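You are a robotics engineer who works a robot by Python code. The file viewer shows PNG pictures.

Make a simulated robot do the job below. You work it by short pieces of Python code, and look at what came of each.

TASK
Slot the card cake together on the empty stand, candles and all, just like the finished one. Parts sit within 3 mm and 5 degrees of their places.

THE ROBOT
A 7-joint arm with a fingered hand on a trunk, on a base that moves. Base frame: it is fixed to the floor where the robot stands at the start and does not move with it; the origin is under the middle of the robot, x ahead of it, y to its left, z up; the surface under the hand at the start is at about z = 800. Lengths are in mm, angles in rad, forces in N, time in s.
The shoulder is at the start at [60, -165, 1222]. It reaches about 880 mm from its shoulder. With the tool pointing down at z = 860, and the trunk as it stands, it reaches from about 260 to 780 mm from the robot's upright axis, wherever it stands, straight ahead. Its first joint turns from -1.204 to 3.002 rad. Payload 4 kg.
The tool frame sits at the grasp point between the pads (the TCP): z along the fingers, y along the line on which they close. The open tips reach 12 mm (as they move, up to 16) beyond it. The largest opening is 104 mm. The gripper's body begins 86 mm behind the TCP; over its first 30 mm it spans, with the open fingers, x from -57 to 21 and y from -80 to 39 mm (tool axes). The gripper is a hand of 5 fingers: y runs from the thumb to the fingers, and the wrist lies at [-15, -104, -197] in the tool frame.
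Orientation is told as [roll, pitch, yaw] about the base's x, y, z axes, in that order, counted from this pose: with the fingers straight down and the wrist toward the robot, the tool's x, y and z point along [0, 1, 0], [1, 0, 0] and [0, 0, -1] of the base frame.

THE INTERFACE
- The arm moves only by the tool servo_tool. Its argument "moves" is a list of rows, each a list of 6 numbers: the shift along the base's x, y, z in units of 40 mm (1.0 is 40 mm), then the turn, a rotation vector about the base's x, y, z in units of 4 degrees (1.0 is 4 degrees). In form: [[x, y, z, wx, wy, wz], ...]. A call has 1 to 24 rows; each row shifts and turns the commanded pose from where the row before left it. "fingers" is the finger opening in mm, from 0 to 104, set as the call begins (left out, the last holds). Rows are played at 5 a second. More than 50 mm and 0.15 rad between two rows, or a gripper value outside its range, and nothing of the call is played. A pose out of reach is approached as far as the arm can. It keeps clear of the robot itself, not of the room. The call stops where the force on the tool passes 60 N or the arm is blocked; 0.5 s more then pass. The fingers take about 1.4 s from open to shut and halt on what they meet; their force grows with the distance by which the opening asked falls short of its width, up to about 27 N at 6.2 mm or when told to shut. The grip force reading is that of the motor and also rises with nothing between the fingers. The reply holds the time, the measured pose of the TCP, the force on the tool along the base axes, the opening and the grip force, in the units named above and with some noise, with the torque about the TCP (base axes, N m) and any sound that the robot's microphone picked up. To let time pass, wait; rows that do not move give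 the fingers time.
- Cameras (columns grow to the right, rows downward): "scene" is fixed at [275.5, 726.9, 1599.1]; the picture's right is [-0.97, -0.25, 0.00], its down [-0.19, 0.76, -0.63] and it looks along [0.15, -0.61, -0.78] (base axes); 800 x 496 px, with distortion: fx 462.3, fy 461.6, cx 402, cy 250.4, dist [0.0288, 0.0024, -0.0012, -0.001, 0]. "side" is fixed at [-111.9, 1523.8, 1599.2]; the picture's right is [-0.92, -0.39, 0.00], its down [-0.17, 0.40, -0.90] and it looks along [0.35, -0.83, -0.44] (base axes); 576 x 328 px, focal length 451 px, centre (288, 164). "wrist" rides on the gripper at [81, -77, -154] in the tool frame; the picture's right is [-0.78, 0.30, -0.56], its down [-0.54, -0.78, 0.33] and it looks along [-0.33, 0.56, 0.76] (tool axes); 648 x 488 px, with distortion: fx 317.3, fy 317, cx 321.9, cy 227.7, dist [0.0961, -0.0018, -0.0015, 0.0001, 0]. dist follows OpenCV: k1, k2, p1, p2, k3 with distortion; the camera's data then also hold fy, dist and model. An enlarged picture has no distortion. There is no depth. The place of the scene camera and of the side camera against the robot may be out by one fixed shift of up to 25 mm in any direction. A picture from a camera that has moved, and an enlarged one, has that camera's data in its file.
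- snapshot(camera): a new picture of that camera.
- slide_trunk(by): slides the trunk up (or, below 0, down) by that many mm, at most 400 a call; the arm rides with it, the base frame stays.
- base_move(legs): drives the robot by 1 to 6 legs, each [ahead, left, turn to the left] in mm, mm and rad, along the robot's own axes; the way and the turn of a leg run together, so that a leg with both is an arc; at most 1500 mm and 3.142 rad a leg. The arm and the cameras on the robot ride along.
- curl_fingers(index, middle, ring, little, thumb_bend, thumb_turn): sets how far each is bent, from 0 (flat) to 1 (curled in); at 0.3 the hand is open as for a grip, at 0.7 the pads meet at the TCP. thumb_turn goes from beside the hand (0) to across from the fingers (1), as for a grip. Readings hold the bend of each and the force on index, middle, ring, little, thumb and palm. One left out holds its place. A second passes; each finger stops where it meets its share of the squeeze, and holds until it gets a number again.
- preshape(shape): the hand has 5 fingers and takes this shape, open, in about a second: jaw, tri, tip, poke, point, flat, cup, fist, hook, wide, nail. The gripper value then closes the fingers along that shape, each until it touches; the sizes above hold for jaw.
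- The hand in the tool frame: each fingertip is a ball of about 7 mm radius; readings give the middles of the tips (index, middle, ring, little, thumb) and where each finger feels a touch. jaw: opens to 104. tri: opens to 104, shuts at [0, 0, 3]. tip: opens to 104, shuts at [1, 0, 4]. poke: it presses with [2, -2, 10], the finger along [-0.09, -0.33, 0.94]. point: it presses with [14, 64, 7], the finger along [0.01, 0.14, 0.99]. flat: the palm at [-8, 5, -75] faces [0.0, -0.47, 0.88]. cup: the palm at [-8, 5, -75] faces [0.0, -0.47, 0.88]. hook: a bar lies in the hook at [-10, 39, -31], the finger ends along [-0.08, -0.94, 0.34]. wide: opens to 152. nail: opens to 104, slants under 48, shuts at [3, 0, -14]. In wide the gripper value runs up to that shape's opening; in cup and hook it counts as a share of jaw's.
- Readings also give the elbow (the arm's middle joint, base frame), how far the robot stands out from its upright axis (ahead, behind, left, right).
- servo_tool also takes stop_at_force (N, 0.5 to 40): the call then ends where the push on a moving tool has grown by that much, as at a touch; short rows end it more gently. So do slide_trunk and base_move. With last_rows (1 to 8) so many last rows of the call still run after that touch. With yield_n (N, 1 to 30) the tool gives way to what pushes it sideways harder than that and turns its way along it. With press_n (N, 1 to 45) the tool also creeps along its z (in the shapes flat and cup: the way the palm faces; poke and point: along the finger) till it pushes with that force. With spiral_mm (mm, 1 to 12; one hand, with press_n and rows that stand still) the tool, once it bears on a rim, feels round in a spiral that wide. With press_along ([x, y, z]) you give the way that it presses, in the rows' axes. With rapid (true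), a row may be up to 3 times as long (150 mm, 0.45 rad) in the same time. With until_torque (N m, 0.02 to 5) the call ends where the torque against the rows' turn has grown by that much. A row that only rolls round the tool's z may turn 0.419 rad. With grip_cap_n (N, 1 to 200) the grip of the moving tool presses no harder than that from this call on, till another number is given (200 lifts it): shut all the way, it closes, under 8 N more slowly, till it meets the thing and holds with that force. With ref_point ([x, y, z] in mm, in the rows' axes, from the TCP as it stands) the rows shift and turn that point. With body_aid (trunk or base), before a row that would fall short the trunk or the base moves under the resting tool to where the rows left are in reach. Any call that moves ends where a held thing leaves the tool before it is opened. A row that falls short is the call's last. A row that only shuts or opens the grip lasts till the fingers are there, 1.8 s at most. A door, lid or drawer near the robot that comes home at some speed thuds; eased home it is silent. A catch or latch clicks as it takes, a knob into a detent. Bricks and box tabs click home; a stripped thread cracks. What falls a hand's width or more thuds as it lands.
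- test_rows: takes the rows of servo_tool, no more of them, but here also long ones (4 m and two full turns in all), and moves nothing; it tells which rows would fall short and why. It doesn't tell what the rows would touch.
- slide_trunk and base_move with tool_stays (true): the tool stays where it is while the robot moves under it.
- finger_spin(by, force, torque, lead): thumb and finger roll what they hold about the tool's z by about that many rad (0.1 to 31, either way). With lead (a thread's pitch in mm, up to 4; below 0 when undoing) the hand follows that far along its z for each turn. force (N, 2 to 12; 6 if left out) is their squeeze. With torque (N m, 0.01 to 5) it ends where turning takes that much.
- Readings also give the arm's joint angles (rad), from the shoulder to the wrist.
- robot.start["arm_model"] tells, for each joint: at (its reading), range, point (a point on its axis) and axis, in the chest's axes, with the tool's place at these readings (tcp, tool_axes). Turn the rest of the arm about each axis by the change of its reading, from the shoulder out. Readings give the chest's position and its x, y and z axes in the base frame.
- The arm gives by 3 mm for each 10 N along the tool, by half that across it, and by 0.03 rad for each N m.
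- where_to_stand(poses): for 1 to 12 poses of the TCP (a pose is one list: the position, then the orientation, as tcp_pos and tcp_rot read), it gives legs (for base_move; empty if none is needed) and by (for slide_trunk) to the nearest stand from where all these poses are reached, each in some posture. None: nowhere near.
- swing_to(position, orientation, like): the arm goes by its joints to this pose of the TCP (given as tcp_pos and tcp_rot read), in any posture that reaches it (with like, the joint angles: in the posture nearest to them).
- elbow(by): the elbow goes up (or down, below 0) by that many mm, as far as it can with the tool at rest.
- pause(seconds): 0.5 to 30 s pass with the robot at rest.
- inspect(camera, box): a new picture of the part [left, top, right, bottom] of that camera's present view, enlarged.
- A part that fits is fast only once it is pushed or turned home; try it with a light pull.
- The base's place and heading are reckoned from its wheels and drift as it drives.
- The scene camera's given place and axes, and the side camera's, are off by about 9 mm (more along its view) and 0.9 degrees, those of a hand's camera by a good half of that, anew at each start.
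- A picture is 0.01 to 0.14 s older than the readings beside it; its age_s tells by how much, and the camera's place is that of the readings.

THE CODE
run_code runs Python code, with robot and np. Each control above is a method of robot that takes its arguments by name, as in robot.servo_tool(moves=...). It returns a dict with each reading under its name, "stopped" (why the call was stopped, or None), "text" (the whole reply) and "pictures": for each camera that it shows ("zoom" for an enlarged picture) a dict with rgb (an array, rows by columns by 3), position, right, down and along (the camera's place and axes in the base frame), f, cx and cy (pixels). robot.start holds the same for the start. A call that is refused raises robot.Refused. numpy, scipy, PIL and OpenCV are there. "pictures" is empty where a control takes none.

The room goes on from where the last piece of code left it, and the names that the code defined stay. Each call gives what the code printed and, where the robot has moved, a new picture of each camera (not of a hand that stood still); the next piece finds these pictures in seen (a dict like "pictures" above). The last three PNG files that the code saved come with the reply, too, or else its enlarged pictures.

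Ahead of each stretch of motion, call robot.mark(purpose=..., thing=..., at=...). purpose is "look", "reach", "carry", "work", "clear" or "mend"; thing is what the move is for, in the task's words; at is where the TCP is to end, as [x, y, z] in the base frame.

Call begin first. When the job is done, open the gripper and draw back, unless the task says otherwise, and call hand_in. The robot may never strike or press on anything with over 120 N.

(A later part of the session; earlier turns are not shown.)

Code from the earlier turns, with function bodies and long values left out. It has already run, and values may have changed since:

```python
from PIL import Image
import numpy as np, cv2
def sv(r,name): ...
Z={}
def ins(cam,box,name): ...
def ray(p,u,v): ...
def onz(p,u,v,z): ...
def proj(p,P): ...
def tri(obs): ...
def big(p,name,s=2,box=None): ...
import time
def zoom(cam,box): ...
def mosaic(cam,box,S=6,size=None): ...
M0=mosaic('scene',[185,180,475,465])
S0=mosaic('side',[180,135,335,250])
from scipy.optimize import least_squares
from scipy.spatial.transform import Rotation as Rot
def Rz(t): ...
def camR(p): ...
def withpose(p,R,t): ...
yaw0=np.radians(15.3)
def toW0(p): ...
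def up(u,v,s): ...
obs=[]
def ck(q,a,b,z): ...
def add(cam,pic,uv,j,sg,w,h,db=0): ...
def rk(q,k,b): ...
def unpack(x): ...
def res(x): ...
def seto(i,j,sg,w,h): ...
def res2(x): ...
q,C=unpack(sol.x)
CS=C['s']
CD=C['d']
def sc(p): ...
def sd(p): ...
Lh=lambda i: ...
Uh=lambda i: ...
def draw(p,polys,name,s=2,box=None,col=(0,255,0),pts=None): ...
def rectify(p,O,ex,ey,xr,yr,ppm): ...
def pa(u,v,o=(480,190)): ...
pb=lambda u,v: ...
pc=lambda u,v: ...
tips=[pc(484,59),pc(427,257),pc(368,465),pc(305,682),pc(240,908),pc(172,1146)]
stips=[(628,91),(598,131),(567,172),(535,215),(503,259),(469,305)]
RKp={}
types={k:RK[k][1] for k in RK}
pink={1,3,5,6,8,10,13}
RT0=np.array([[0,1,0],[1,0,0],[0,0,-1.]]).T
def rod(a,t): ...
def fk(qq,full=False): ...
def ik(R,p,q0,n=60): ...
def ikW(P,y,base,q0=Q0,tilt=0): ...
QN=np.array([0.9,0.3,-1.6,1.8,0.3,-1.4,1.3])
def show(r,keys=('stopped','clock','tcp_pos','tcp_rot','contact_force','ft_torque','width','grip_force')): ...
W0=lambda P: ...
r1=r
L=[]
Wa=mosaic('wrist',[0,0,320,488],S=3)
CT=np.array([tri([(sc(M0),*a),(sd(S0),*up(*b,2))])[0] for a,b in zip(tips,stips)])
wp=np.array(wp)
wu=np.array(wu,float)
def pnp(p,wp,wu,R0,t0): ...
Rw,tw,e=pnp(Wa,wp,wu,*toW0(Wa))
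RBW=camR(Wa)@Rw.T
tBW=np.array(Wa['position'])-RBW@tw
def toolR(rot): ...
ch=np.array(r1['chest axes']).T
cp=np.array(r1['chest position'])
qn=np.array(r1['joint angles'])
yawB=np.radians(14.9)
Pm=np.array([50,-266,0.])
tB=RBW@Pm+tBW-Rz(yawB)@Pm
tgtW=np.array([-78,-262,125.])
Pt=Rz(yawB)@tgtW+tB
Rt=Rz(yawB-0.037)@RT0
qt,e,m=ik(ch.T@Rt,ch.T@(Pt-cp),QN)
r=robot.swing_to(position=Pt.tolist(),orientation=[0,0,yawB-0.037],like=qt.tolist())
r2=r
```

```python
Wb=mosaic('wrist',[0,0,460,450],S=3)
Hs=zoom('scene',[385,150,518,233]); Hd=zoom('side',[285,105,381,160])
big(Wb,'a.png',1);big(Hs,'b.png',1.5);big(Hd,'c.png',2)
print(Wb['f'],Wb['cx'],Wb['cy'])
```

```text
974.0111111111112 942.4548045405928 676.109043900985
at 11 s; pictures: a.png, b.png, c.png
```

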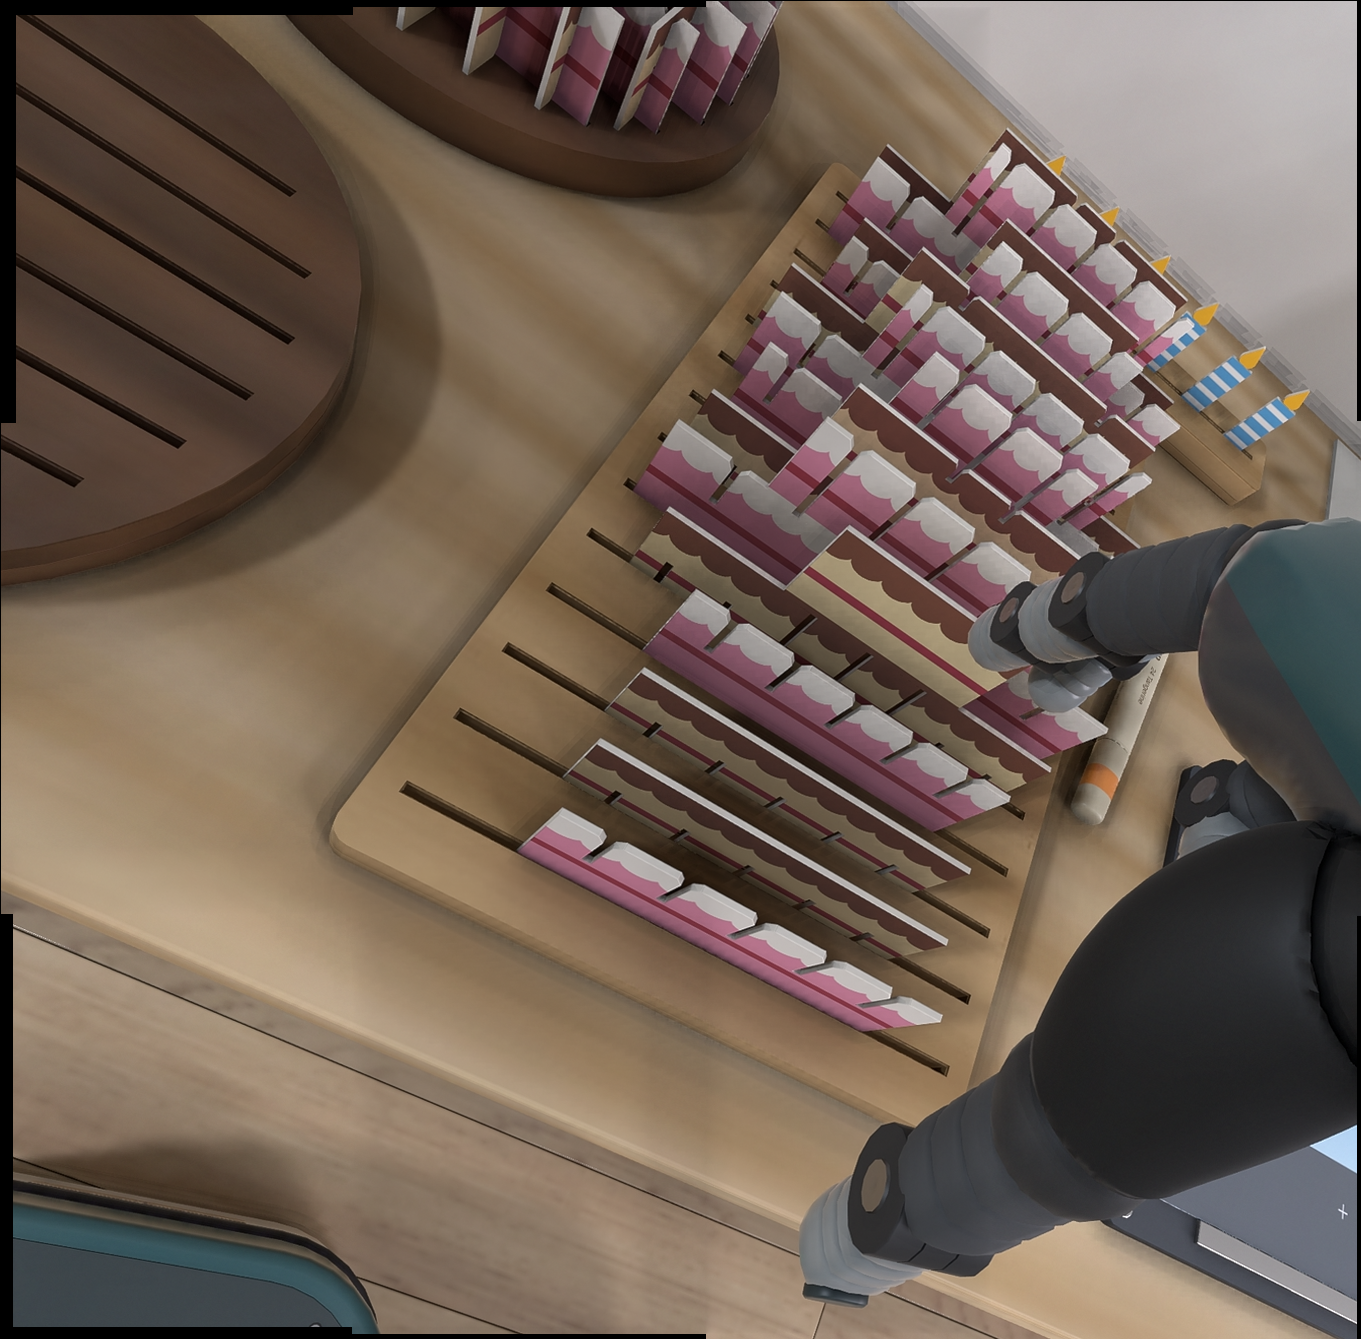

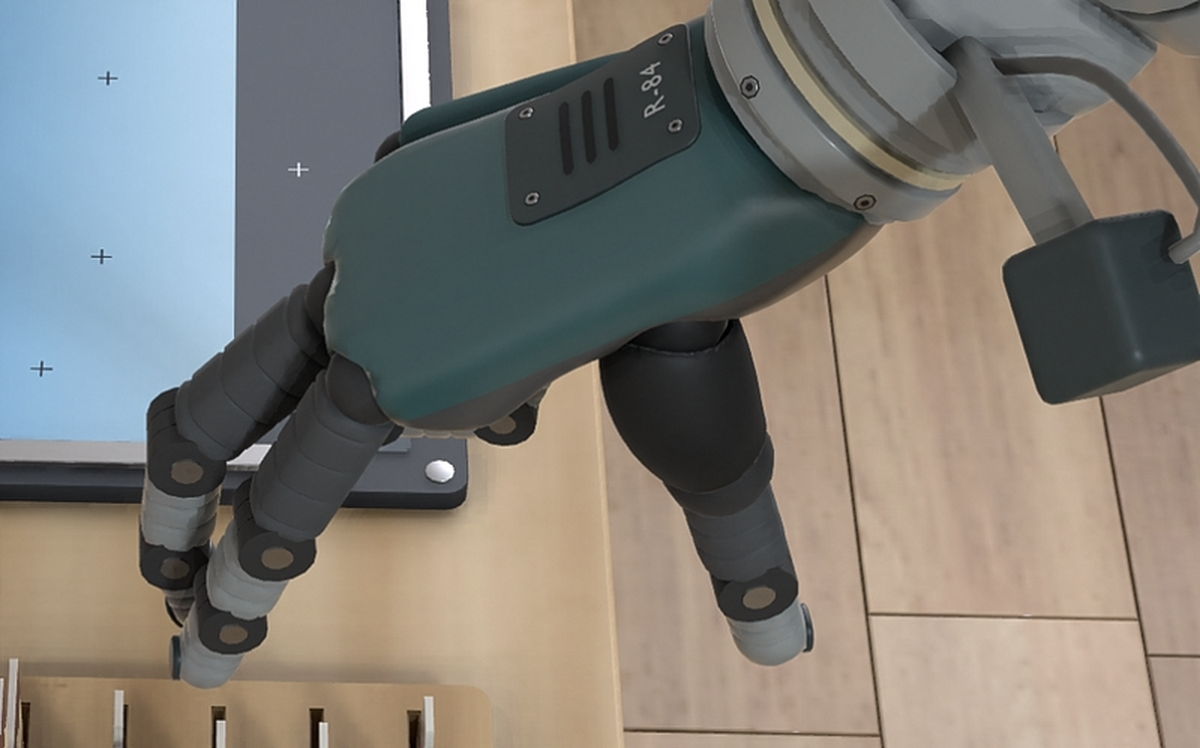

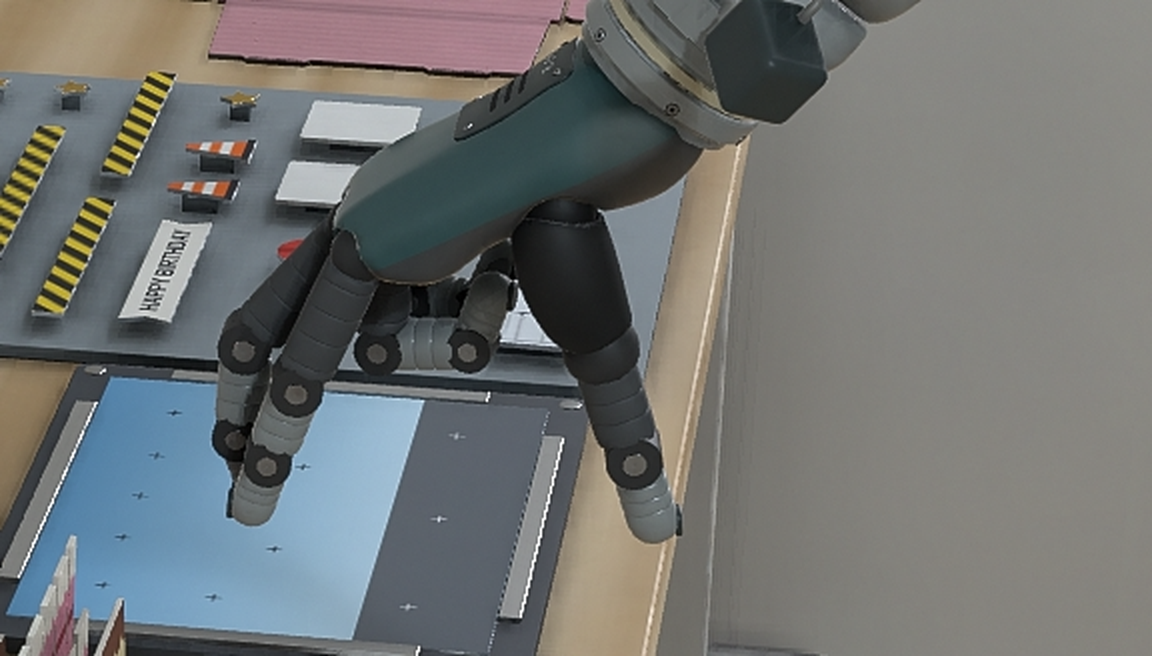

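```python
wobs={'a':[],'b':[]}
for k,uv in zip(range(13,-1,-1),[(142,1162),(197,1100),(247,1043),(294,990),(337,940),(378,894),(416,851),(453,809),(486,771),(519,735),(549,702),(577,670),(604,638),(630,609)]): wobs['a'].append((uv,lambda q,k=k:rk(q,k,-q['rl'])))
for k,uv in zip(range(7,0,-1),[(35,596),(88,560),(137,526),(183,493),(227,463),(268,434),(306,408)]): wobs['a'].append((uv,lambda q,k=k:rk(q,k,0)))
cdl=lambda q,n: Rz(q['ry'])@np.array([0,q['cp']*n,0])+[q['cda'],q['cdb'],q['cdz']]
for n,uv in enumerate([(803,572),(757,533),(710,492),(661,451),(610,407),(557,363)]): wobs['a'].append((uv,lambda q,n=n:cdl(q,n)))
for (sg,w,j,h),uv in [((-1,'L3',-3,'H1'),(82,269)),((1,'L3',-3,'H1'),(296,165)),((-1,'U2',-2,'H2'),(71,138)),((1,'U2',-2,'H2'),(215,78))]: wobs['a'].append((uv,lambda q,sg=sg,w=w,j=j,h=h:ck(q,sg*q[w],22*j,q[h])))
for k,uv in zip(range(13,-1,-1),[(404,788),(458,714),(506,648),(551,588),(590,533),(627,482),(660,436),(692,393),(721,354),(747,317),(773,283),(796,251),(818,221),(839,193)]): wobs['b'].append((uv,lambda q,k=k:rk(q,k,0)))
for k,uv in zip(range(13,-1,-1),[(947,1070),(969,998),(989,933),(1007,872),(1024,816)]): wobs['b'].append((uv,lambda q,k=k:rk(q,k,-q['rl'])))
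for i,uv in zip(range(3,-3,-1),[(293,192),(309,274),(292,340),(251,395),(183,444),(80,482)]): wobs['b'].append((uv,lambda q,i=i:[22*i,-q['g%d'%abs(i)],0]))
for n,uv in enumerate([(1307,391),(1263,347),(1216,304),(1169,256),(1117,208),(1063,156)]): wobs['b'].append((uv,lambda q,n=n:cdl(q,n)))
obs2=list(obs)
for n in range(6):
    obs2.append(('s',M0,tips[n],lambda q,n=n:cdl(q,n))); obs2.append(('d',S0,up(*stips[n],2),lambda q,n=n:cdl(q,n)))
for c,p in (('a',Wa),('b',Wb)):
    for uv,fn in wobs[c]: obs2.append((c,p,uv,fn))
Q=dict(q);Q.update(cp=34,cda=288.5,cdb=-431.2,cdz=50.7)
keys2=list(Q)
C0={'s':CS,'d':CD,'a':(Rw,tw),'b':(Rz(-yawB)@camR(Wb),Rz(-yawB)@(Wb['position']-tB))}
def unp(x):
    return dict(zip(keys2,x[24:])),{c:(Rot.from_rotvec(x[6*i:6*i+3]).as_matrix()@C0[c][0],C0[c][1]+x[6*i+3:6*i+6]) for i,c in enumerate('sdab')}
def res3(x):
    q,C=unp(x);r=[]
    for c,p,uv,fn in obs2: r+=list((proj(withpose(p,*C[c]),fn(q))[0]-uv)*(1 if c in 'sd' else 0.7))
    return np.r_[r,q['cz']*100]
s3=least_squares(res3,np.r_[np.zeros(24),[Q[k] for k in keys2]],loss='soft_l1',x_scale='jac')
q,C=unp(s3.x);r=s3.fun[:-1].reshape(-1,2)
for c in 'sdab':
    m=[o[0]==c for o in obs2]; print(c,np.sqrt((r[m]**2).mean()),np.abs(r[m]).max(),C[c][1])
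print({k:round(float(v),3) for k,v in q.items()})
CS,CD=C['s'],C['d']
for c,p in (('a',Wa),('b',Wb)):
    R=camR(p)@C[c][0].T; print(np.degrees(Rot.from_matrix(R).as_euler('xyz')),p['position']-Rz(yawB)@C[c][1])
print('baseline',np.linalg.norm(Wa['position']-Wb['position']),np.linalg.norm(C['a'][1]-C['b'][1]))
wb=withpose(Wb,*C['b'])
ft=np.array(r2['fingertips'])
for nm,i,o in [('index',0,[(sc(Hs),*up(205,660,1.5)),(sd(Hd),*up(253,503,2)),(wb,997,642)]),('thumb',4,[(sc(Hs),*up(769,629,1.5)),(sd(Hd),*up(652,516,2)),(wb,851,1247)])]:
    X,e=tri(o); B=toolR(r2['tcp_rot'])@ft[i]+r2['tcp_pos']; print(nm,X,e,B-Rz(yawB)@X)
```

```text
s 0.39260663875303764 1.103770928005133 [  6.34 313.43 772.51]
d 0.38928680490927364 1.1737588941589934 [-166.6  1187.37  769.12]
a 0.45732659886387184 1.3962335826494665 [ -55.37 -371.17  507.01]
b 0.546453452739448 1.8048735789243664 [-153.66 -181.96  277.44]
{'g0': 88.682, 'g1': 85.913, 'g2': 76.924, 'g3': 58.796, 'ca': 238.213, 'cb': -44.879, 'cy': -0.037, 'cz': 0.0, 'H1': 45.261, 'H2': 85.354, 'L0': 88.081, 'L1': 85.365, 'L2': 76.267, 'L3': 58.137, 'U0': 56.032, 'U1': 51.492, 'U2': 34.675, 'zb': 0.344, 'ra': -75.304, 'rp': 24.02, 'rb': -175.413, 'ry': -0.037, 'rz': -2.185, 'rl': 182.056, 'cp': 33.916, 'cda': 288.318, 'cdb': -430.365, 'cdz': 50.233}
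[-0.34  0.29 14.81] [339.57 404.23 823.79]
[-0.19  0.17 14.7 ] [338.11 403.96 823.46]
baseline 314.0880609001239 313.30665691956244
index [ -25.56 -263.37  123.18] [0.52, 0.58, 0.74] [341.41 409.21 819.77]
thumb [-143.65 -269.21  124.67] [0.53, 0.63, 1.14] [340.9  410.09 819.56]
at 11 s; pictures: none, as the robot has not moved
```

```python
Wb6=mosaic('wrist',[180,150,370,360],S=6); wb6=withpose(Wb6,*C['b'])
Rr=Rz(q['ry'])
ims=[]
for k in (10,11):
    c=rk(q,k,-q['rl']/2); ims.append(rectify(wb6,[c[0]-1,c[1],0],Rr@[0,-1,0],[0,0,1],(-65,65),(-5,50),11))
Image.fromarray(np.vstack(ims)).save('a.png')
G=mosaic('wrist',[0,40,125,175],S=6); g=withpose(G,*C['b'])
A=rectify(g,[0,0,0],[1,0,0],[0,1,0],(-30,30),(-95,-65),20)
B=rectify(sc(Z['t1']),[0,0,0],[1,0,0],[0,1,0],(-30,30),(-95,-65),20)
Image.fromarray(np.vstack([A,B])).save('b.png')
```

```text
at 11 s; pictures: a.png, b.png
```

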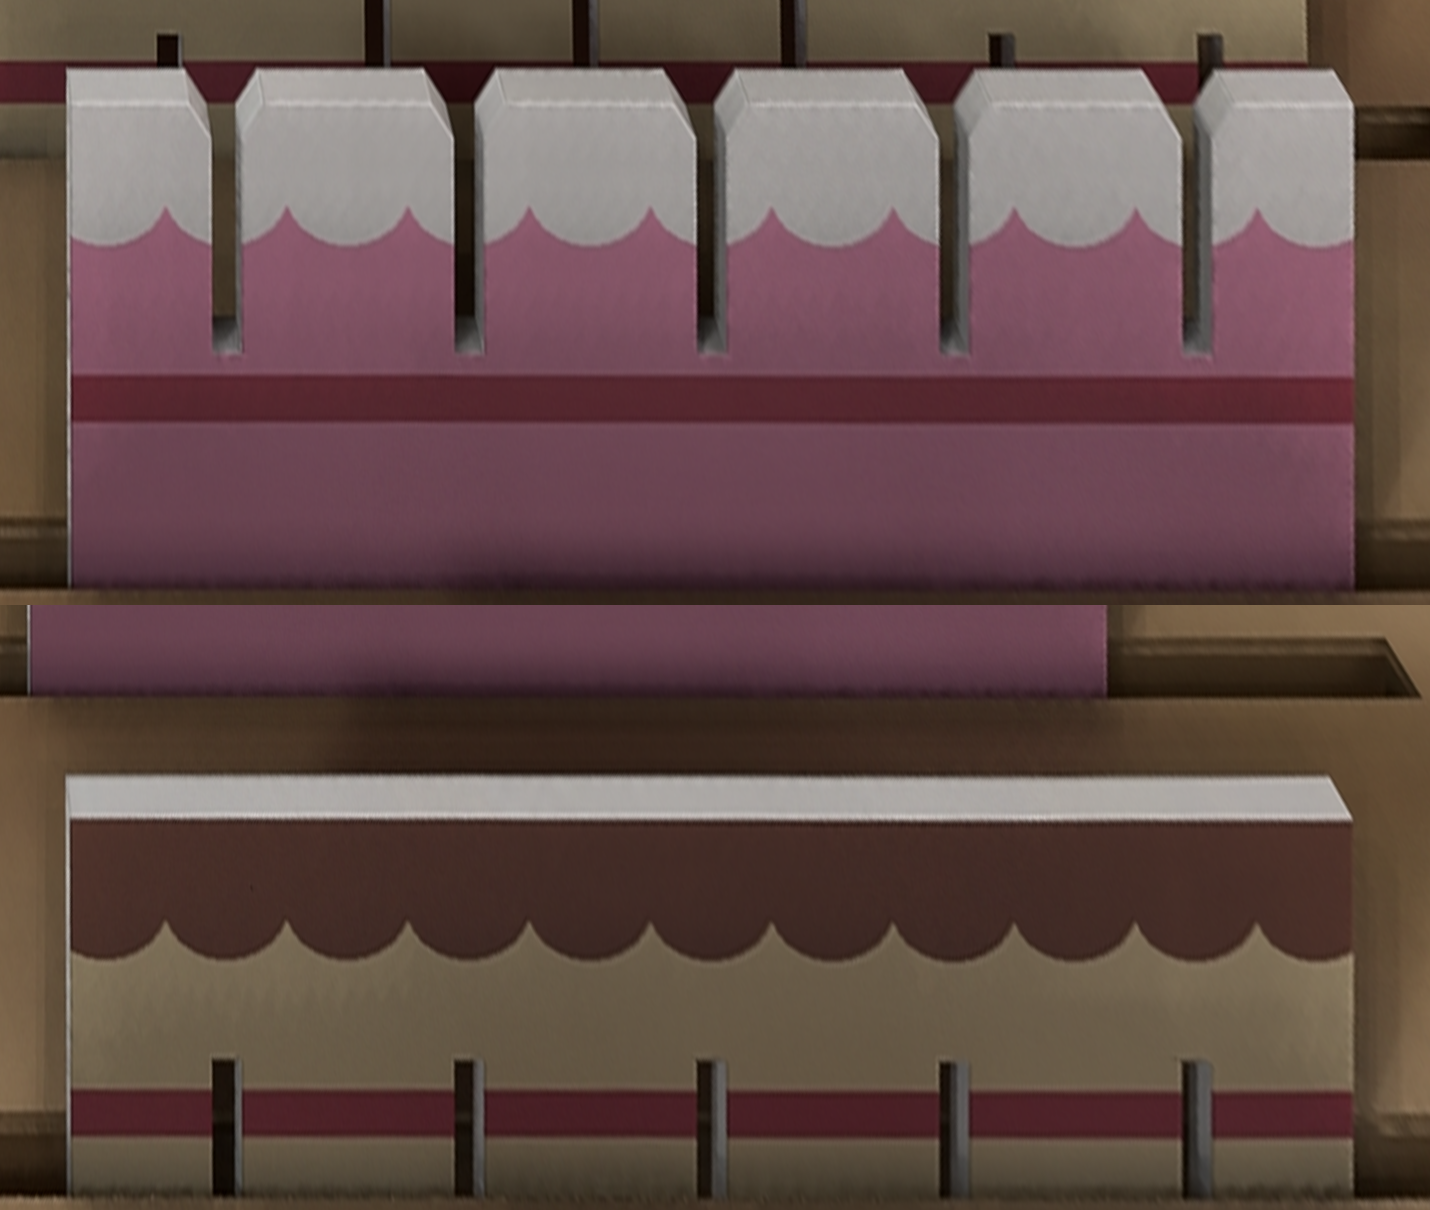

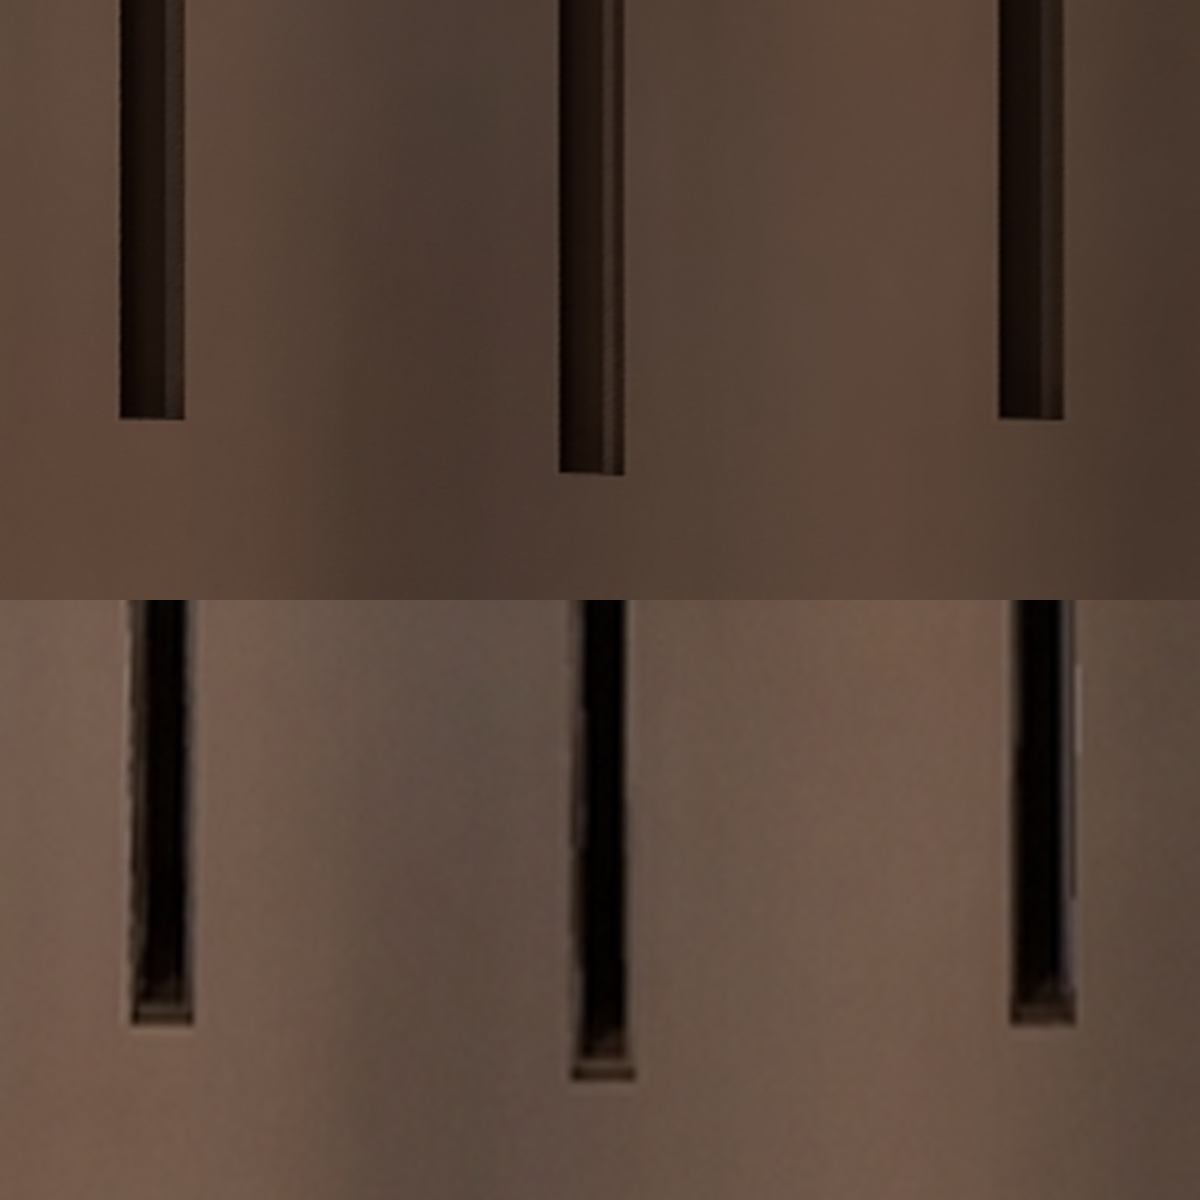

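```python
lib=r'''
import numpy as np, cv2
from scipy.ndimage import map_coordinates
TH=2.0
def rv(w): return cv2.Rodrigues(np.array(w,float))[0]
def seg_samples(A,B,step,margin=0.6):
    A=np.array(A,float);B=np.array(B,float);L=np.linalg.norm(B-A);d=(B-A)/L
    if L<2*margin+0.3: s=np.array([L/2])
    else:
        n=max(1,int(round((L-2*margin)/step))); s=margin+(np.arange(n)+0.5)*(L-2*margin)/n
    return A+s[:,None]*d,np.tile(d,(len(s),1))
def outline(kind,i):
    sw,cw,chh=1.35,2.0,3.0
    if kind=='candle':
        return [(-7,0),(-sw-2,0),(-sw,3),(-sw,8.3),(sw,8.3),(sw,3),(sw+2,0),(7,0),(7,50),(3.6,50),(4.5,53.5),(0,62),(-4.5,53.5),(-3.6,50),(-7,50)],[],None
    i=abs(i);L=Lh(i);U=Uh(i);z0=10 if kind=='pink' else 0;H1=z0+45;H2=H1+40
    us=[22*j for j in range(-3,4) if abs(22*j)<L-3]
    def top(u0,u1,H,slots,c=(cw,chh)):
        P=[(u0,H)]
        for u,d in sorted(slots,reverse=True):
            if u1<u<u0: P+=[(u+sw+c[0],H),(u+sw,H-c[1]),(u+sw,H-d),(u-sw,H-d),(u-sw,H-c[1]),(u-sw-c[0],H)]
        return P+[(u1,H)]
    if kind=='pink':
        P=[(-L,0),(L,0)]; lo=[(u,22.9) for u in us]; hi=[(u,42.9) for u in us]; c=(cw,chh)
    else:
        P=[(-L,0)]
        for u in us:
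            d=43.2 if (U and abs(u)<U) else 23.2
            P+=[(u-sw-cw,0),(u-sw,chh),(u-sw,d),(u+sw,d),(u+sw,chh),(u+sw+cw,0)]
        P+=[(L,0)]; lo=[]; hi={0:[(-33,8.3),(33,8.3)],1:[(-11,8.3),(11,8.3)]}.get(i,[]); c=(1.2,1.8)
    if U: P+=top(L,U,H1,lo,c)+top(U,-U,H2,hi,c)+top(-U,-L,H1,lo,c)
    else: P+=top(L,-L,H1,lo,c)
    tex=[[(-L,H1-24.8),(L,H1-24.8)],[(-L,H1-28.9),(L,H1-28.9)]]
    if U: tex+=[[(-U,H2-22),(U,H2-22)],[(-U,H2-26)  ,(U,H2-26)]]
    return P,tex,(H2 if U else H1)
class Obj:
    def __init__(s,R=None,t=None): s.R=np.eye(3) if R is None else np.array(R,float); s.t=np.zeros(3) if t is None else np.array(t,float); s.mask=None
class Card(Obj):
    def __init__(s,kind,i,R=None,t=None,step=None):
        Obj.__init__(s,R,t); s.kind=kind;s.i=i
        P,tex,s.H=outline(kind,i); s.poly=np.array(P,float)
        if kind=='candle':
            s.H=62; step=step or 1.0
            tex=[[(-7,z),(7,z)] for z in CANDLE_Z]
        step=step or 3.0
        s.mask=np.zeros((1100,1900),np.uint8); cv2.fillPoly(s.mask,[np.round((s.poly+[95,5])*10).astype(np.int32)],1)
        s.maske=cv2.erode(s.mask,np.ones((3,3),np.uint8)); s.maskd=cv2.dilate(s.mask,np.ones((13,13),np.uint8))
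        X=[];T=[];F=[];N=[]
        for a,b in zip(P,P[1:]+P[:1]):
            for sg in (-1,1):
                x,t=seg_samples((sg*TH/2,*a),(sg*TH/2,*b),step); X.append(x);T.append(t);F+=[sg]*len(x);N.append(np.stack([0*t[:,0],t[:,2],-t[:,1]],1))
        for a,b in tex:
            for sg in (-1,1):
                x,t=seg_samples((sg*TH/2,*a),(sg*TH/2,*b),step*1.3,1.5); ok=s.inside(x[:,1]-1,x[:,2],s.mask)&s.inside(x[:,1]+1,x[:,2],s.mask)
                X.append(x[ok]);T.append(t[ok]);F+=[sg]*int(ok.sum());N.append(np.zeros((ok.sum(),3)))
        s.X=np.vstack(X);s.T=np.vstack(T);s.F=np.array(F);s.N=np.vstack(N)
    def inside(s,u,v,m):
        a=np.round((np.nan_to_num(u)+95)*10).clip(0,1899).astype(int);b=np.round((np.nan_to_num(v)+5)*10).clip(0,1099).astype(int);return m[b,a]>0
    def blocks(s,O,P,own=False):
        o=s.R.T@(O-s.t);p=(P-s.t)@s.R;d=o-p;out=np.zeros(len(P),bool)
        for x0 in (-TH/2,0,TH/2):
            lam=(x0-p[:,0])/np.where(np.abs(d[:,0])<1e-9,1e-9,d[:,0]); q=p+lam[:,None]*d
            out|=(lam>1e-5)&(lam<1)&s.inside(q[:,1],q[:,2],s.maske if own else s.maskd)
        return out
    def selfvis(s,O):
        o=s.R.T@(O-s.t);d=o-s.X;d/=np.linalg.norm(d,axis=1)[:,None]
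        face=d[:,0]*s.F; wall=(d*s.N).sum(1); istex=np.abs(s.N).sum(1)==0
        v=np.where(istex,face>0.15,(face>0)|(wall>0))
        return v&~s.blocks(O,s.X@s.R.T+s.t,True)
    def lines(s):
        L=[]
        for sg in (-1,1):
            P=np.c_[np.full(len(s.poly),sg*TH/2),s.poly];L.append(np.vstack([P,P[:1]])@s.R.T+s.t)
        return L
class Lines(Obj):
    def __init__(s,segs,R=None,t=None,step=4.0):
        Obj.__init__(s,R,t); a=[seg_samples(A,B,step if np.linalg.norm(np.array(A)-B)>6 else 0.5) for A,B in segs]; s.X=np.vstack([x for x,t in a]);s.T=np.vstack([t for x,t in a]);s.segs=segs
    def selfvis(s,O): return np.ones(len(s.X),bool)
    def blocks(s,O,P,own=False): return np.zeros(len(P),bool)
    def lines(s): return [np.array(g,float)@s.R.T+s.t for g in s.segs]
class Caps:
    def __init__(s,caps): s.caps=caps
    def blocks(s,O,P,own=False):
        out=np.zeros(len(P),bool);d=O-P;L=np.linalg.norm(d,axis=1);d=d/L[:,None]
        for A,B,r in s.caps:
            for f in np.linspace(0,1,max(2,int(np.linalg.norm(B-A)/r*2)+1)):
                c=A+(B-A)*f-P;l=(c*d).sum(1).clip(0,L);out|=np.linalg.norm(c-l[:,None]*d,axis=1)<r
        return out
class View:
    def __init__(s,p,R,t,wt=1.0):
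        s.p=p;s.R=np.array(R,float);s.t=np.array(t,float);s.wt=wt;s.f=p['f'];s.c=np.array([p['cx'],p['cy']]);s.G={}
        s.valid=cv2.erode((p['rgb'].max(2)>0).astype(np.uint8)|cv2.morphologyEx((p['rgb'].max(2)>0).astype(np.uint8),cv2.MORPH_CLOSE,np.ones((25,25),np.uint8)),np.ones((9,9),np.uint8),borderValue=0)
    def grad(s,sig):
        if sig not in s.G:
            im=cv2.GaussianBlur(s.p['rgb'].astype(np.float32),(0,0),sig)
            nm=(cv2.GaussianBlur(im.mean(2),(0,0),3*sig+2)+40)[...,None]
            s.G[sig]=(cv2.Sobel(im,cv2.CV_32F,1,0,ksize=3)/8*sig/nm,cv2.Sobel(im,cv2.CV_32F,0,1,ksize=3)/8*sig/nm)
        return s.G[sig]
    def pr(s,P,T=None):
        c=(P-s.t)@s.R;z=np.maximum(c[...,2:],1);uv=c[...,:2]/z*s.f+s.c
        if T is None: return uv
        c2=c+T@s.R*0.1;d=c2[...,:2]/np.maximum(c2[...,2:],1)*s.f+s.c-uv;d/=np.linalg.norm(d,axis=-1,keepdims=True)+1e-12
        return uv,np.stack([-d[...,1],d[...,0]],-1),z[...,0]/s.f
    def g(s,uv,n,sig):
        gx,gy=s.grad(sig);sh=uv.shape[:-1];u=uv.reshape(-1,sh[-1],2).astype(np.float32)
        a=cv2.remap(gx,u[...,0],u[...,1],cv2.INTER_LINEAR).reshape(*sh,3);b=cv2.remap(gy,u[...,0],u[...,1],cv2.INTER_LINEAR).reshape(*sh,3)
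        gn=np.linalg.norm(a*n[...,:1]+b*n[...,1:],axis=-1);gt=np.linalg.norm(-a*n[...,1:]+b*n[...,:1],axis=-1)
        return np.maximum(gn-gt*0.7,0)
    def pic(s): return withpose(s.p,s.R,s.t)
def visible(v,o,occ):
    P=o.X@o.R.T+o.t;m=o.selfvis(v.t);uv=v.pr(P);h,w=v.valid.shape
    m&=(uv[:,0]>3)&(uv[:,0]<w-4)&(uv[:,1]>3)&(uv[:,1]<h-4)
    m&=v.valid[uv[:,1].clip(0,h-1).astype(int),uv[:,0].clip(0,w-1).astype(int)]>0
    if getattr(o,'zmin',None) is not None: m&=P[:,2]>o.zmin
    for b in occ:
        if b is not o and m.any():
            idx=np.where(m)[0];m[idx[b.blocks(v.t,P[idx])]]=False
    return m
def search(v,P,T,rad,sig=1.0):
    uv,n,mm=v.pr(P,T);rp=np.maximum(rad/mm,1.6);k=np.linspace(-1,1,41);off=rp[:,None]*k
    tt=np.stack([n[:,1],-n[:,0]],1);g=0
    for e in (-1.5,0,1.5): g=g+v.g(uv[:,None]+off[...,None]*n[:,None]+e*tt[:,None],np.broadcast_to(n[:,None],(len(P),41,2)),sig)/3
    pk=np.zeros_like(g,bool);pk[:,1:-1]=(g[:,1:-1]>=g[:,:-2])&(g[:,1:-1]>g[:,2:])
    sc=np.where(pk,np.minimum(g,0.08)*np.exp(-k**2*1.5),0);j=sc.argmax(1);I=np.arange(len(P));gm=g[I,j]*(sc[I,j]>0)
    w=np.maximum(g-0.6*gm[:,None],0)*(np.abs(off-off[I,j][:,None])<1.6*sig+0.5);d=(w*off).sum(1)/(w.sum(1)+1e-12)
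    return uv+d[:,None]*n,n,np.clip((gm-0.008)/0.03,0,1),mm
def refine(pairs,free,occ,rads=(1.0,0.7,0.5,0.4),prior=None,verbose=False):
    """pairs: (view,obj); free: objects/views whose pose is optimised; prior: {x:(sig_t,sig_r)}"""
    init={id(x):(x.R.copy(),x.t.copy()) for x in free};prior=prior or {}
    for rad in rads:
        D=[]
        for v,o in pairs:
            m=visible(v,o,occ)
            if m.sum()<2: continue
            uv,n,w,mm=search(v,o.X[m]@o.R.T+o.t,o.T[m]@o.R.T,rad);k=w>0
            if k.sum()>1: D.append((v,o,o.X[m][k],uv[k],n[k],w[k],mm[k],m.sum()))
        def resid(d):
            v,o,X,uv,n,w,mm,_=d;return ((v.pr(X@o.R.T+o.t)-uv)*n).sum(1)*mm
        for it in range(4):
            A=np.zeros((6*len(free),)*2);b=np.zeros(6*len(free))
            for d in D:
                r=resid(d);J=np.zeros((len(r),6*len(free)))
                for fi,x in enumerate(free):
                    if x is d[0] or x is d[1]:
                        R0,t0=x.R,x.t
                        for c in range(6):
                            e=np.zeros(6);e[c]=1e-3 if c<3 else 1e-5
                            x.R=rv(e[3:])@R0;x.t=t0+e[:3];J[:,6*fi+c]=(resid(d)-r)/e[c]
                        x.R,x.t=R0,t0
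                cc=np.maximum(rad*0.35,d[6]*0.6);w=d[5]*d[0].wt/(1+(r/cc)**2)**2/(0.3**2+d[6]**2)
                A+=J.T@(J*w[:,None]);b-=J.T@(w*r)
            for fi,x in enumerate(free):
                st,sr=prior.get(x,(20,0.2));W=np.r_[np.ones(3)/np.square(st),np.ones(3)/np.square(sr)];R0,t0=init[id(x)]
                e=np.r_[x.t-t0,cv2.Rodrigues(x.R@R0.T)[0].ravel()];sl=slice(6*fi,6*fi+6);A[sl,sl]+=np.diag(W);b[sl]-=W*e
            dx=np.linalg.solve(A,b)
            for fi,x in enumerate(free): x.t=x.t+dx[6*fi:6*fi+3];x.R=rv(dx[6*fi+3:6*fi+6])@x.R
    st=[]
    for d in D:
        r=resid(d);good=np.abs(r)<np.maximum(0.15,d[6]*0.8);st.append((int(good.sum()),int(d[7]),round(float(np.median(np.abs(r))),3)))
    return st,np.sqrt(np.diag(np.linalg.inv(A)))
def coarse(views,o,occ,pivot,st,sr,iters=7,n=500,seed=0):
    rng=np.random.default_rng(seed);D=[]
    for v in views:
        idx=np.where(visible(v,o,occ))[0]
        if len(idx)>260: idx=rng.choice(idx,260,replace=False)
        if len(idx)>3: D.append((v,o.X[idx]@o.R.T+o.t-pivot,o.T[idx]@o.R.T))
    s0=np.r_[np.ones(3)*st,np.ones(3)*sr];mu=np.zeros(6);Cv=np.diag(s0**2)
    from scipy.spatial.transform import Rotation as Ro
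    for it in range(iters*2):
        x=rng.multivariate_normal(mu,Cv,n);x[0]=mu;R=Ro.from_rotvec(x[:,3:]).as_matrix();S=-0.002*((x/s0)**2).sum(1);blur=[1.2,1.2,0.8,0.8,0.5,0.5,0.3][min(it*7//(iters*2),6)]
        for v,X,T in D:
            uv,nn,mm=v.pr(np.einsum('kij,nj->kni',R,X)+pivot+x[:,None,:3],np.einsum('kij,nj->kni',R,T))
            sig=float(np.clip(np.round(blur/np.median(mm)),1,8));S=S+np.minimum(v.g(uv,nn,sig)/0.06,1).mean(1)*v.wt
        k=np.argsort(-S)[:n//10];mu=x[k].mean(0);Cv=0.7*np.cov(x[k].T)+0.3*Cv
    R=rv(mu[3:]);o.t=R@(o.t-pivot)+pivot+mu[:3];o.R=R@o.R
    return mu,S.max()
def overlay(v,objs,occ,name=None,s=1.0,box=None):
    im=v.p['rgb'];ox=oy=0
    if box is not None: box=[int(max(0,b)) for b in box];im=im[box[1]:box[3],box[0]:box[2]];ox,oy=box[:2]
    im=cv2.resize(im,None,fx=s,fy=s,interpolation=cv2.INTER_AREA if s<1 else cv2.INTER_CUBIC).copy()
    for o in objs:
        m=visible(v,o,occ)
        for u in (v.pr(o.X[m]@o.R.T+o.t)-[ox,oy]+0.5)*s-0.5: cv2.circle(im,tuple(int(a) for a in np.round(u*16)),16,(0,255,0),-1,cv2.LINE_AA,4)
    if name: Image.fromarray(im).save(name)
    return im
'''
CANDLE_Z=[]
exec(lib)
GW=1.63
segs=[]
for i in range(-3,4):
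    a=22*i;l=Lh(i)+0.9
    segs+=[((a-GW,-l,0),(a-GW,l,0)),((a+GW,-l,0),(a+GW,l,0)),((a-GW,l,0),(a+GW,l,0)),((a-GW,-l,0),(a+GW,-l,0))]
stand=Lines(segs)
segs=[]
for k in range(14):
    a=24*(13-k);l=91.1
    segs+=[((a-GW,-l,0),(a-GW,l,0)),((a+GW,-l,0),(a+GW,l,0)),((a-GW,l,0),(a+GW,l,0)),((a-GW,-l,0),(a+GW,-l,0))]
rack=Lines(segs,Rz(q['ry']),rk(q,13,-q['rl']/2))
cards={}
for k in range(14):
    lean=RKp[k][2] if k!=6 else np.radians(-1.9)
    c=Card('pink' if k in pink else 'brown',types[k],rack.R@rv([0,lean,0]),rack.R@[24*(13-k),0,-12]+rack.t-rack.R@[np.sin(lean)*6,0,0]); c.zmin=-1; cards[k]=c
Rc=Rz(q['cy']);tc=np.array([q['ca'],q['cb'],0]);model=[]
for i in range(-3,4):
    c=Card('pink',i,Rc,tc+Rc@[22*i,0,-10]);c.zmin=1;model.append(c)
    model.append(Card('brown',i,Rc@Rz(np.pi/2),tc+Rc@[0,22*i,0.3]))
mcand=[Card('candle',0,Rc,tc+Rc@[a,b,69.3]) for a,b in [(11,22),(-11,22),(33,0),(-33,0),(11,-22),(-11,-22)]]
vS=View(M0,*CS);vD=View(S0,*CD);vA=View(Wa,*C['a']);vB=View(Wb,*C['b'])
occ=list(cards.values())+model+mcand
t=time.time()
for k in range(14):
    st,sg=refine([(v,cards[k]) for v in (vS,vD,vA,vB)],[cards[k]],occ,rads=(1.2,0.8,0.5))
    c=cards[k];print(k,rack.R.T@(c.t-rack.t)-[24*(13-k),0,0],np.degrees(cv2.Rodrigues(rack.R.T@c.R)[0].ravel()),st)
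print(time.time()-t)
overlay(vB,list(cards.values())+[rack],occ,'a.png',1.5,(380,120,1240,1100));
```

```text
0 [  0.35  -0.17 -12.36] [ 0.15  1.63 -0.09] [(402, 428, 0.099), (246, 300, 0.235), (180, 270, 0.287), (62, 148, 0.302)]
1 [  0.19  -0.21 -11.55] [-0.16 -1.78 -0.15] [(441, 468, 0.085), (315, 403, 0.231), (270, 516, 0.262), (278, 325, 0.106)]
2 [  0.21  -0.17 -11.86] [-0.01  1.67 -0.14] [(332, 353, 0.055), (269, 323, 0.232), (125, 263, 0.328), (82, 97, 0.129)]
3 [  0.31   0.01 -11.77] [-0.08 -1.87 -0.1 ] [(348, 401, 0.096), (274, 343, 0.229), (192, 390, 0.242), (157, 181, 0.092)]
4 [  0.28  -0.09 -11.85] [-0.14  1.59 -0.14] [(374, 439, 0.082), (343, 404, 0.194), (164, 380, 0.317), (154, 176, 0.102)]
5 [  0.29   0.03 -11.91] [-0.15 -1.82 -0.1 ] [(255, 343, 0.118), (351, 448, 0.228), (298, 553, 0.234), (209, 305, 0.116)]
6 [  0.43   1.15 -11.53] [ 0.4  -2.11  0.15] [(147, 311, 0.199), (161, 370, 0.413), (275, 479, 0.183), (45, 247, 0.21)]
7 [  0.15   0.05 -12.15] [-0.14  1.75 -0.13] [(231, 309, 0.076), (346, 421, 0.193), (276, 481, 0.199), (110, 145, 0.098)]
8 [  0.19   0.11 -12.21] [-0.27 -1.8  -0.17] [(250, 382, 0.168), (255, 345, 0.246), (247, 423, 0.186), (266, 455, 0.11)]
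9 [  0.23   0.2  -12.41] [-0.2   1.71 -0.13] [(214, 252, 0.086), (293, 350, 0.191), (178, 325, 0.202), (223, 302, 0.076)]
10 [  0.24   0.29 -12.59] [-0.15  0.   -0.16] [(180, 209, 0.119), (129, 174, 0.232), (75, 153, 0.26), (208, 271, 0.094)]
11 [  0.1    0.15 -12.55] [-0.56  0.15 -0.3 ] [(127, 157, 0.14), (123, 142, 0.248), (74, 83, 0.169), (188, 200, 0.046)]
12 [  0.26   0.12 -12.83] [-0.48 -0.06 -0.21] [(122, 142, 0.078), (121, 142, 0.253), (56, 66, 0.141), (185, 200, 0.038)]
13 [  0.32   0.13 -13.11] [-0.29 -0.12 -0.19] [(127, 187, 0.083), (117, 172, 0.301), (40, 45, 0.131), (211, 262, 0.066)]
6.867933034896851
at 11 s; pictures: a.png
```

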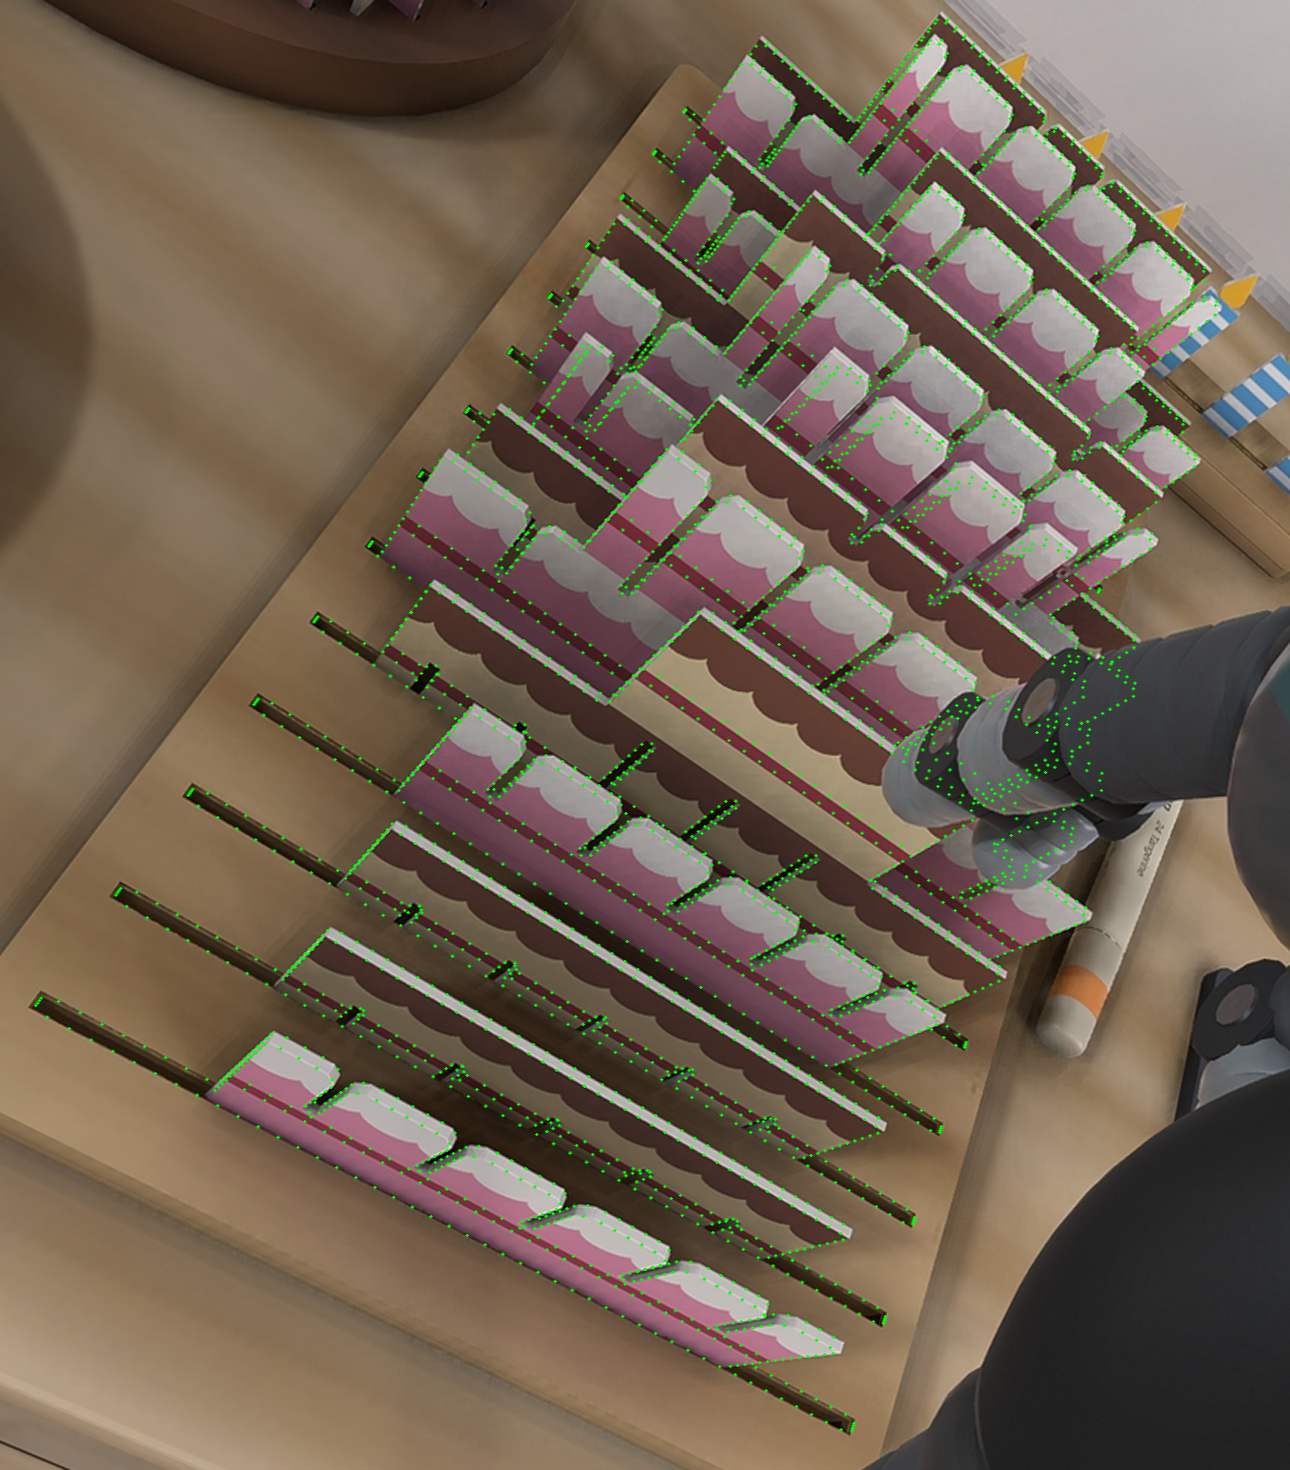

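```python
def handcaps(Rt,pt,ft):
    f=lambda v:Rt@np.array(v,float)+pt; ft=np.array(ft,float); caps=[]
    for i,kn in ((0,[14,22,-78]),(1,[-8,28,-85])):
        tip=ft[i]; c=(59-tip[1])/52
        dip=tip+np.array([0,-4,-17])*(1-c)+np.array([0,13,-12])*c; pip=np.array([kn[0]*0.5+tip[0]*0.5,0,0])+np.array([0,50,-42])*(1-c)+np.array([0,36,-34])*c
        caps+=[(f(tip),f(dip),10),(f(dip),f(pip),12),(f(pip),f(kn),13)]
    tip=ft[4]; c=(tip[1]+60)/52; ip=tip+np.array([0,7,-22])*(1-c)+np.array([0,-14,-18])*c; mp=np.array([0,-42,-55])*(1-c)+np.array([0,-36,-46])*c
    caps+=[(f(tip),f(ip),11),(f(ip),f(mp),13),(f(mp),f([0,-30,-90]),19)]
    caps+=[(f([x,12,-85]),f([x,-60,-130]),22) for x in (5,-18,-40)]+[(f([x,20,-45]),f([x,-8,-45]),11) for x in (-26,-40)]+[(f([-15,-65,-135]),f([-15,-120,-220]),45)]
    return Caps(caps)
def tcpW(r): return Rz(-yawB)@toolR(r['tcp_rot']),Rz(-yawB)@(np.array(r['tcp_pos'])-tB)
tB=np.array([341.2,409.6,819.7])
hb=handcaps(*tcpW(r2),r2['fingertips'])
class Only:
    def __init__(s,c,v): s.c=c;s.v=v
    def blocks(s,O,P,own=False): return s.c.blocks(O,P) if np.linalg.norm(O-s.v.t)<1 else np.zeros(len(P),bool)
occ2=occ+[Only(hb,vB)]
c=cards[6]; print(coarse([vS,vD,vA,vB],c,occ2,c.t+[0,0,50],2.5,0.02))
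print(refine([(v,c) for v in (vS,vD,vA,vB)],[c],occ2,rads=(0.8,0.5)))
print(rack.R.T@(c.t-rack.t)-[24*7,0,0],np.degrees(cv2.Rodrigues(rack.R.T@c.R)[0].ravel()))
# finished cake as one rigid set for camera refinement
t=time.time()
allo=list(cards.values())+[rack]+model
st,sg=refine([(v,o) for v in (vS,vD,vA,vB) for o in allo+[stand]],[vS,vD,vA,vB]+allo,occ2,rads=(0.8,0.6,0.5))
print(time.time()-t)
for v in (vS,vD,vA,vB): print(v.t)
print(rack.t,np.degrees(cv2.Rodrigues(rack.R)[0].ravel()))
for k,c in cards.items(): print(k,rack.R.T@(c.t-rack.t)-[24*(13-k),0,0],np.degrees(cv2.Rodrigues(rack.R.T@c.R)[0].ravel()))
for c in model: print(c.kind,c.i,Rc.T@(c.t-tc),np.degrees(Rot.from_matrix(c.R).as_euler('xyz')))
```

```text
(array([ 1.58,  2.21, -0.9 , -0.01,  0.03, -0.  ]), np.float64(3.5095252522119376))
([(229, 306, 0.116), (304, 373, 0.24), (302, 479, 0.199), (191, 251, 0.096)], array([0.08, 0.09, 0.09, 0.  , 0.  , 0.  ]))
[  0.     3.08 -12.17] [-0.16  0.02 -0.09]
14.971126079559326
[  6.77 314.15 770.5 ]
[-163.96 1186.04  769.99]
[ -51.51 -372.05  507.91]
[-152.38 -183.44  277.41]
[ -78.32 -265.91   -2.21] [-0.06  0.11 -2.21]
0 [ -0.06  -0.23 -12.19] [ 0.13  1.56 -0.02]
1 [ -0.08  -0.24 -12.03] [ 0.07 -1.87 -0.06]
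2 [ -0.05  -0.26 -12.16] [ 0.12  1.54 -0.03]
3 [ -0.01  -0.18 -12.15] [ 0.11 -1.93 -0.02]
4 [ -0.02  -0.18 -12.22] [ 0.14  1.53 -0.03]
5 [  0.05  -0.25 -12.25] [ 0.08 -1.9  -0.03]
6 [ -0.21   2.75 -12.37] [ 0.07 -0.07 -0.04]
7 [  0.08  -0.13 -12.3 ] [ 0.13  1.5  -0.01]
8 [  0.07  -0.21 -12.41] [ 0.07 -1.86 -0.03]
9 [  0.11  -0.12 -12.41] [ 0.13  1.52 -0.01]
10 [  0.04  -0.1  -12.47] [ 0.13 -0.03 -0.05]
11 [  0.03  -0.17 -12.48] [-0.04  0.02 -0.07]
12 [  0.16  -0.23 -12.51] [-0.01 -0.16 -0.01]
13 [  0.22  -0.15 -12.57] [ 0.08 -0.15 -0.02]
pink -3 [-65.91   0.03 -10.45] [ 0.08  0.19 -2.24]
brown -3 [ -0.   -65.98  -0.63] [ 0.02 -0.08 87.79]
pink -2 [-43.91   0.03 -10.38] [ 0.08  0.12 -2.22]
brown -2 [  0.06 -44.03  -0.62] [ 0.06 -0.03 87.8 ]
pink -1 [-21.9   -0.01 -10.4 ] [ 0.07  0.07 -2.21]
brown -1 [  0.09 -22.06  -0.58] [ 0.07 -0.03 87.8 ]
pink 0 [  0.06  -0.02 -10.39] [ 0.07  0.08 -2.2 ]
brown 0 [ 0.12 -0.07 -0.55] [ 0.06 -0.03 87.81]
pink 1 [ 22.06  -0.07 -10.39] [ 0.06  0.06 -2.21]
brown 1 [ 0.13 21.9  -0.5 ] [ 0.09 -0.04 87.78]
pink 2 [ 44.03  -0.06 -10.37] [ 0.08  0.07 -2.21]
brown 2 [ 0.21 43.88 -0.52] [ 0.07 -0.06 87.79]
pink 3 [ 65.94  -0.13 -10.36] [ 0.07  0.15 -2.24]
brown 3 [ 0.22 65.98 -0.34] [ 0.03 -0.1  87.82]
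at 11 s; pictures: none, as the robot has not moved
```

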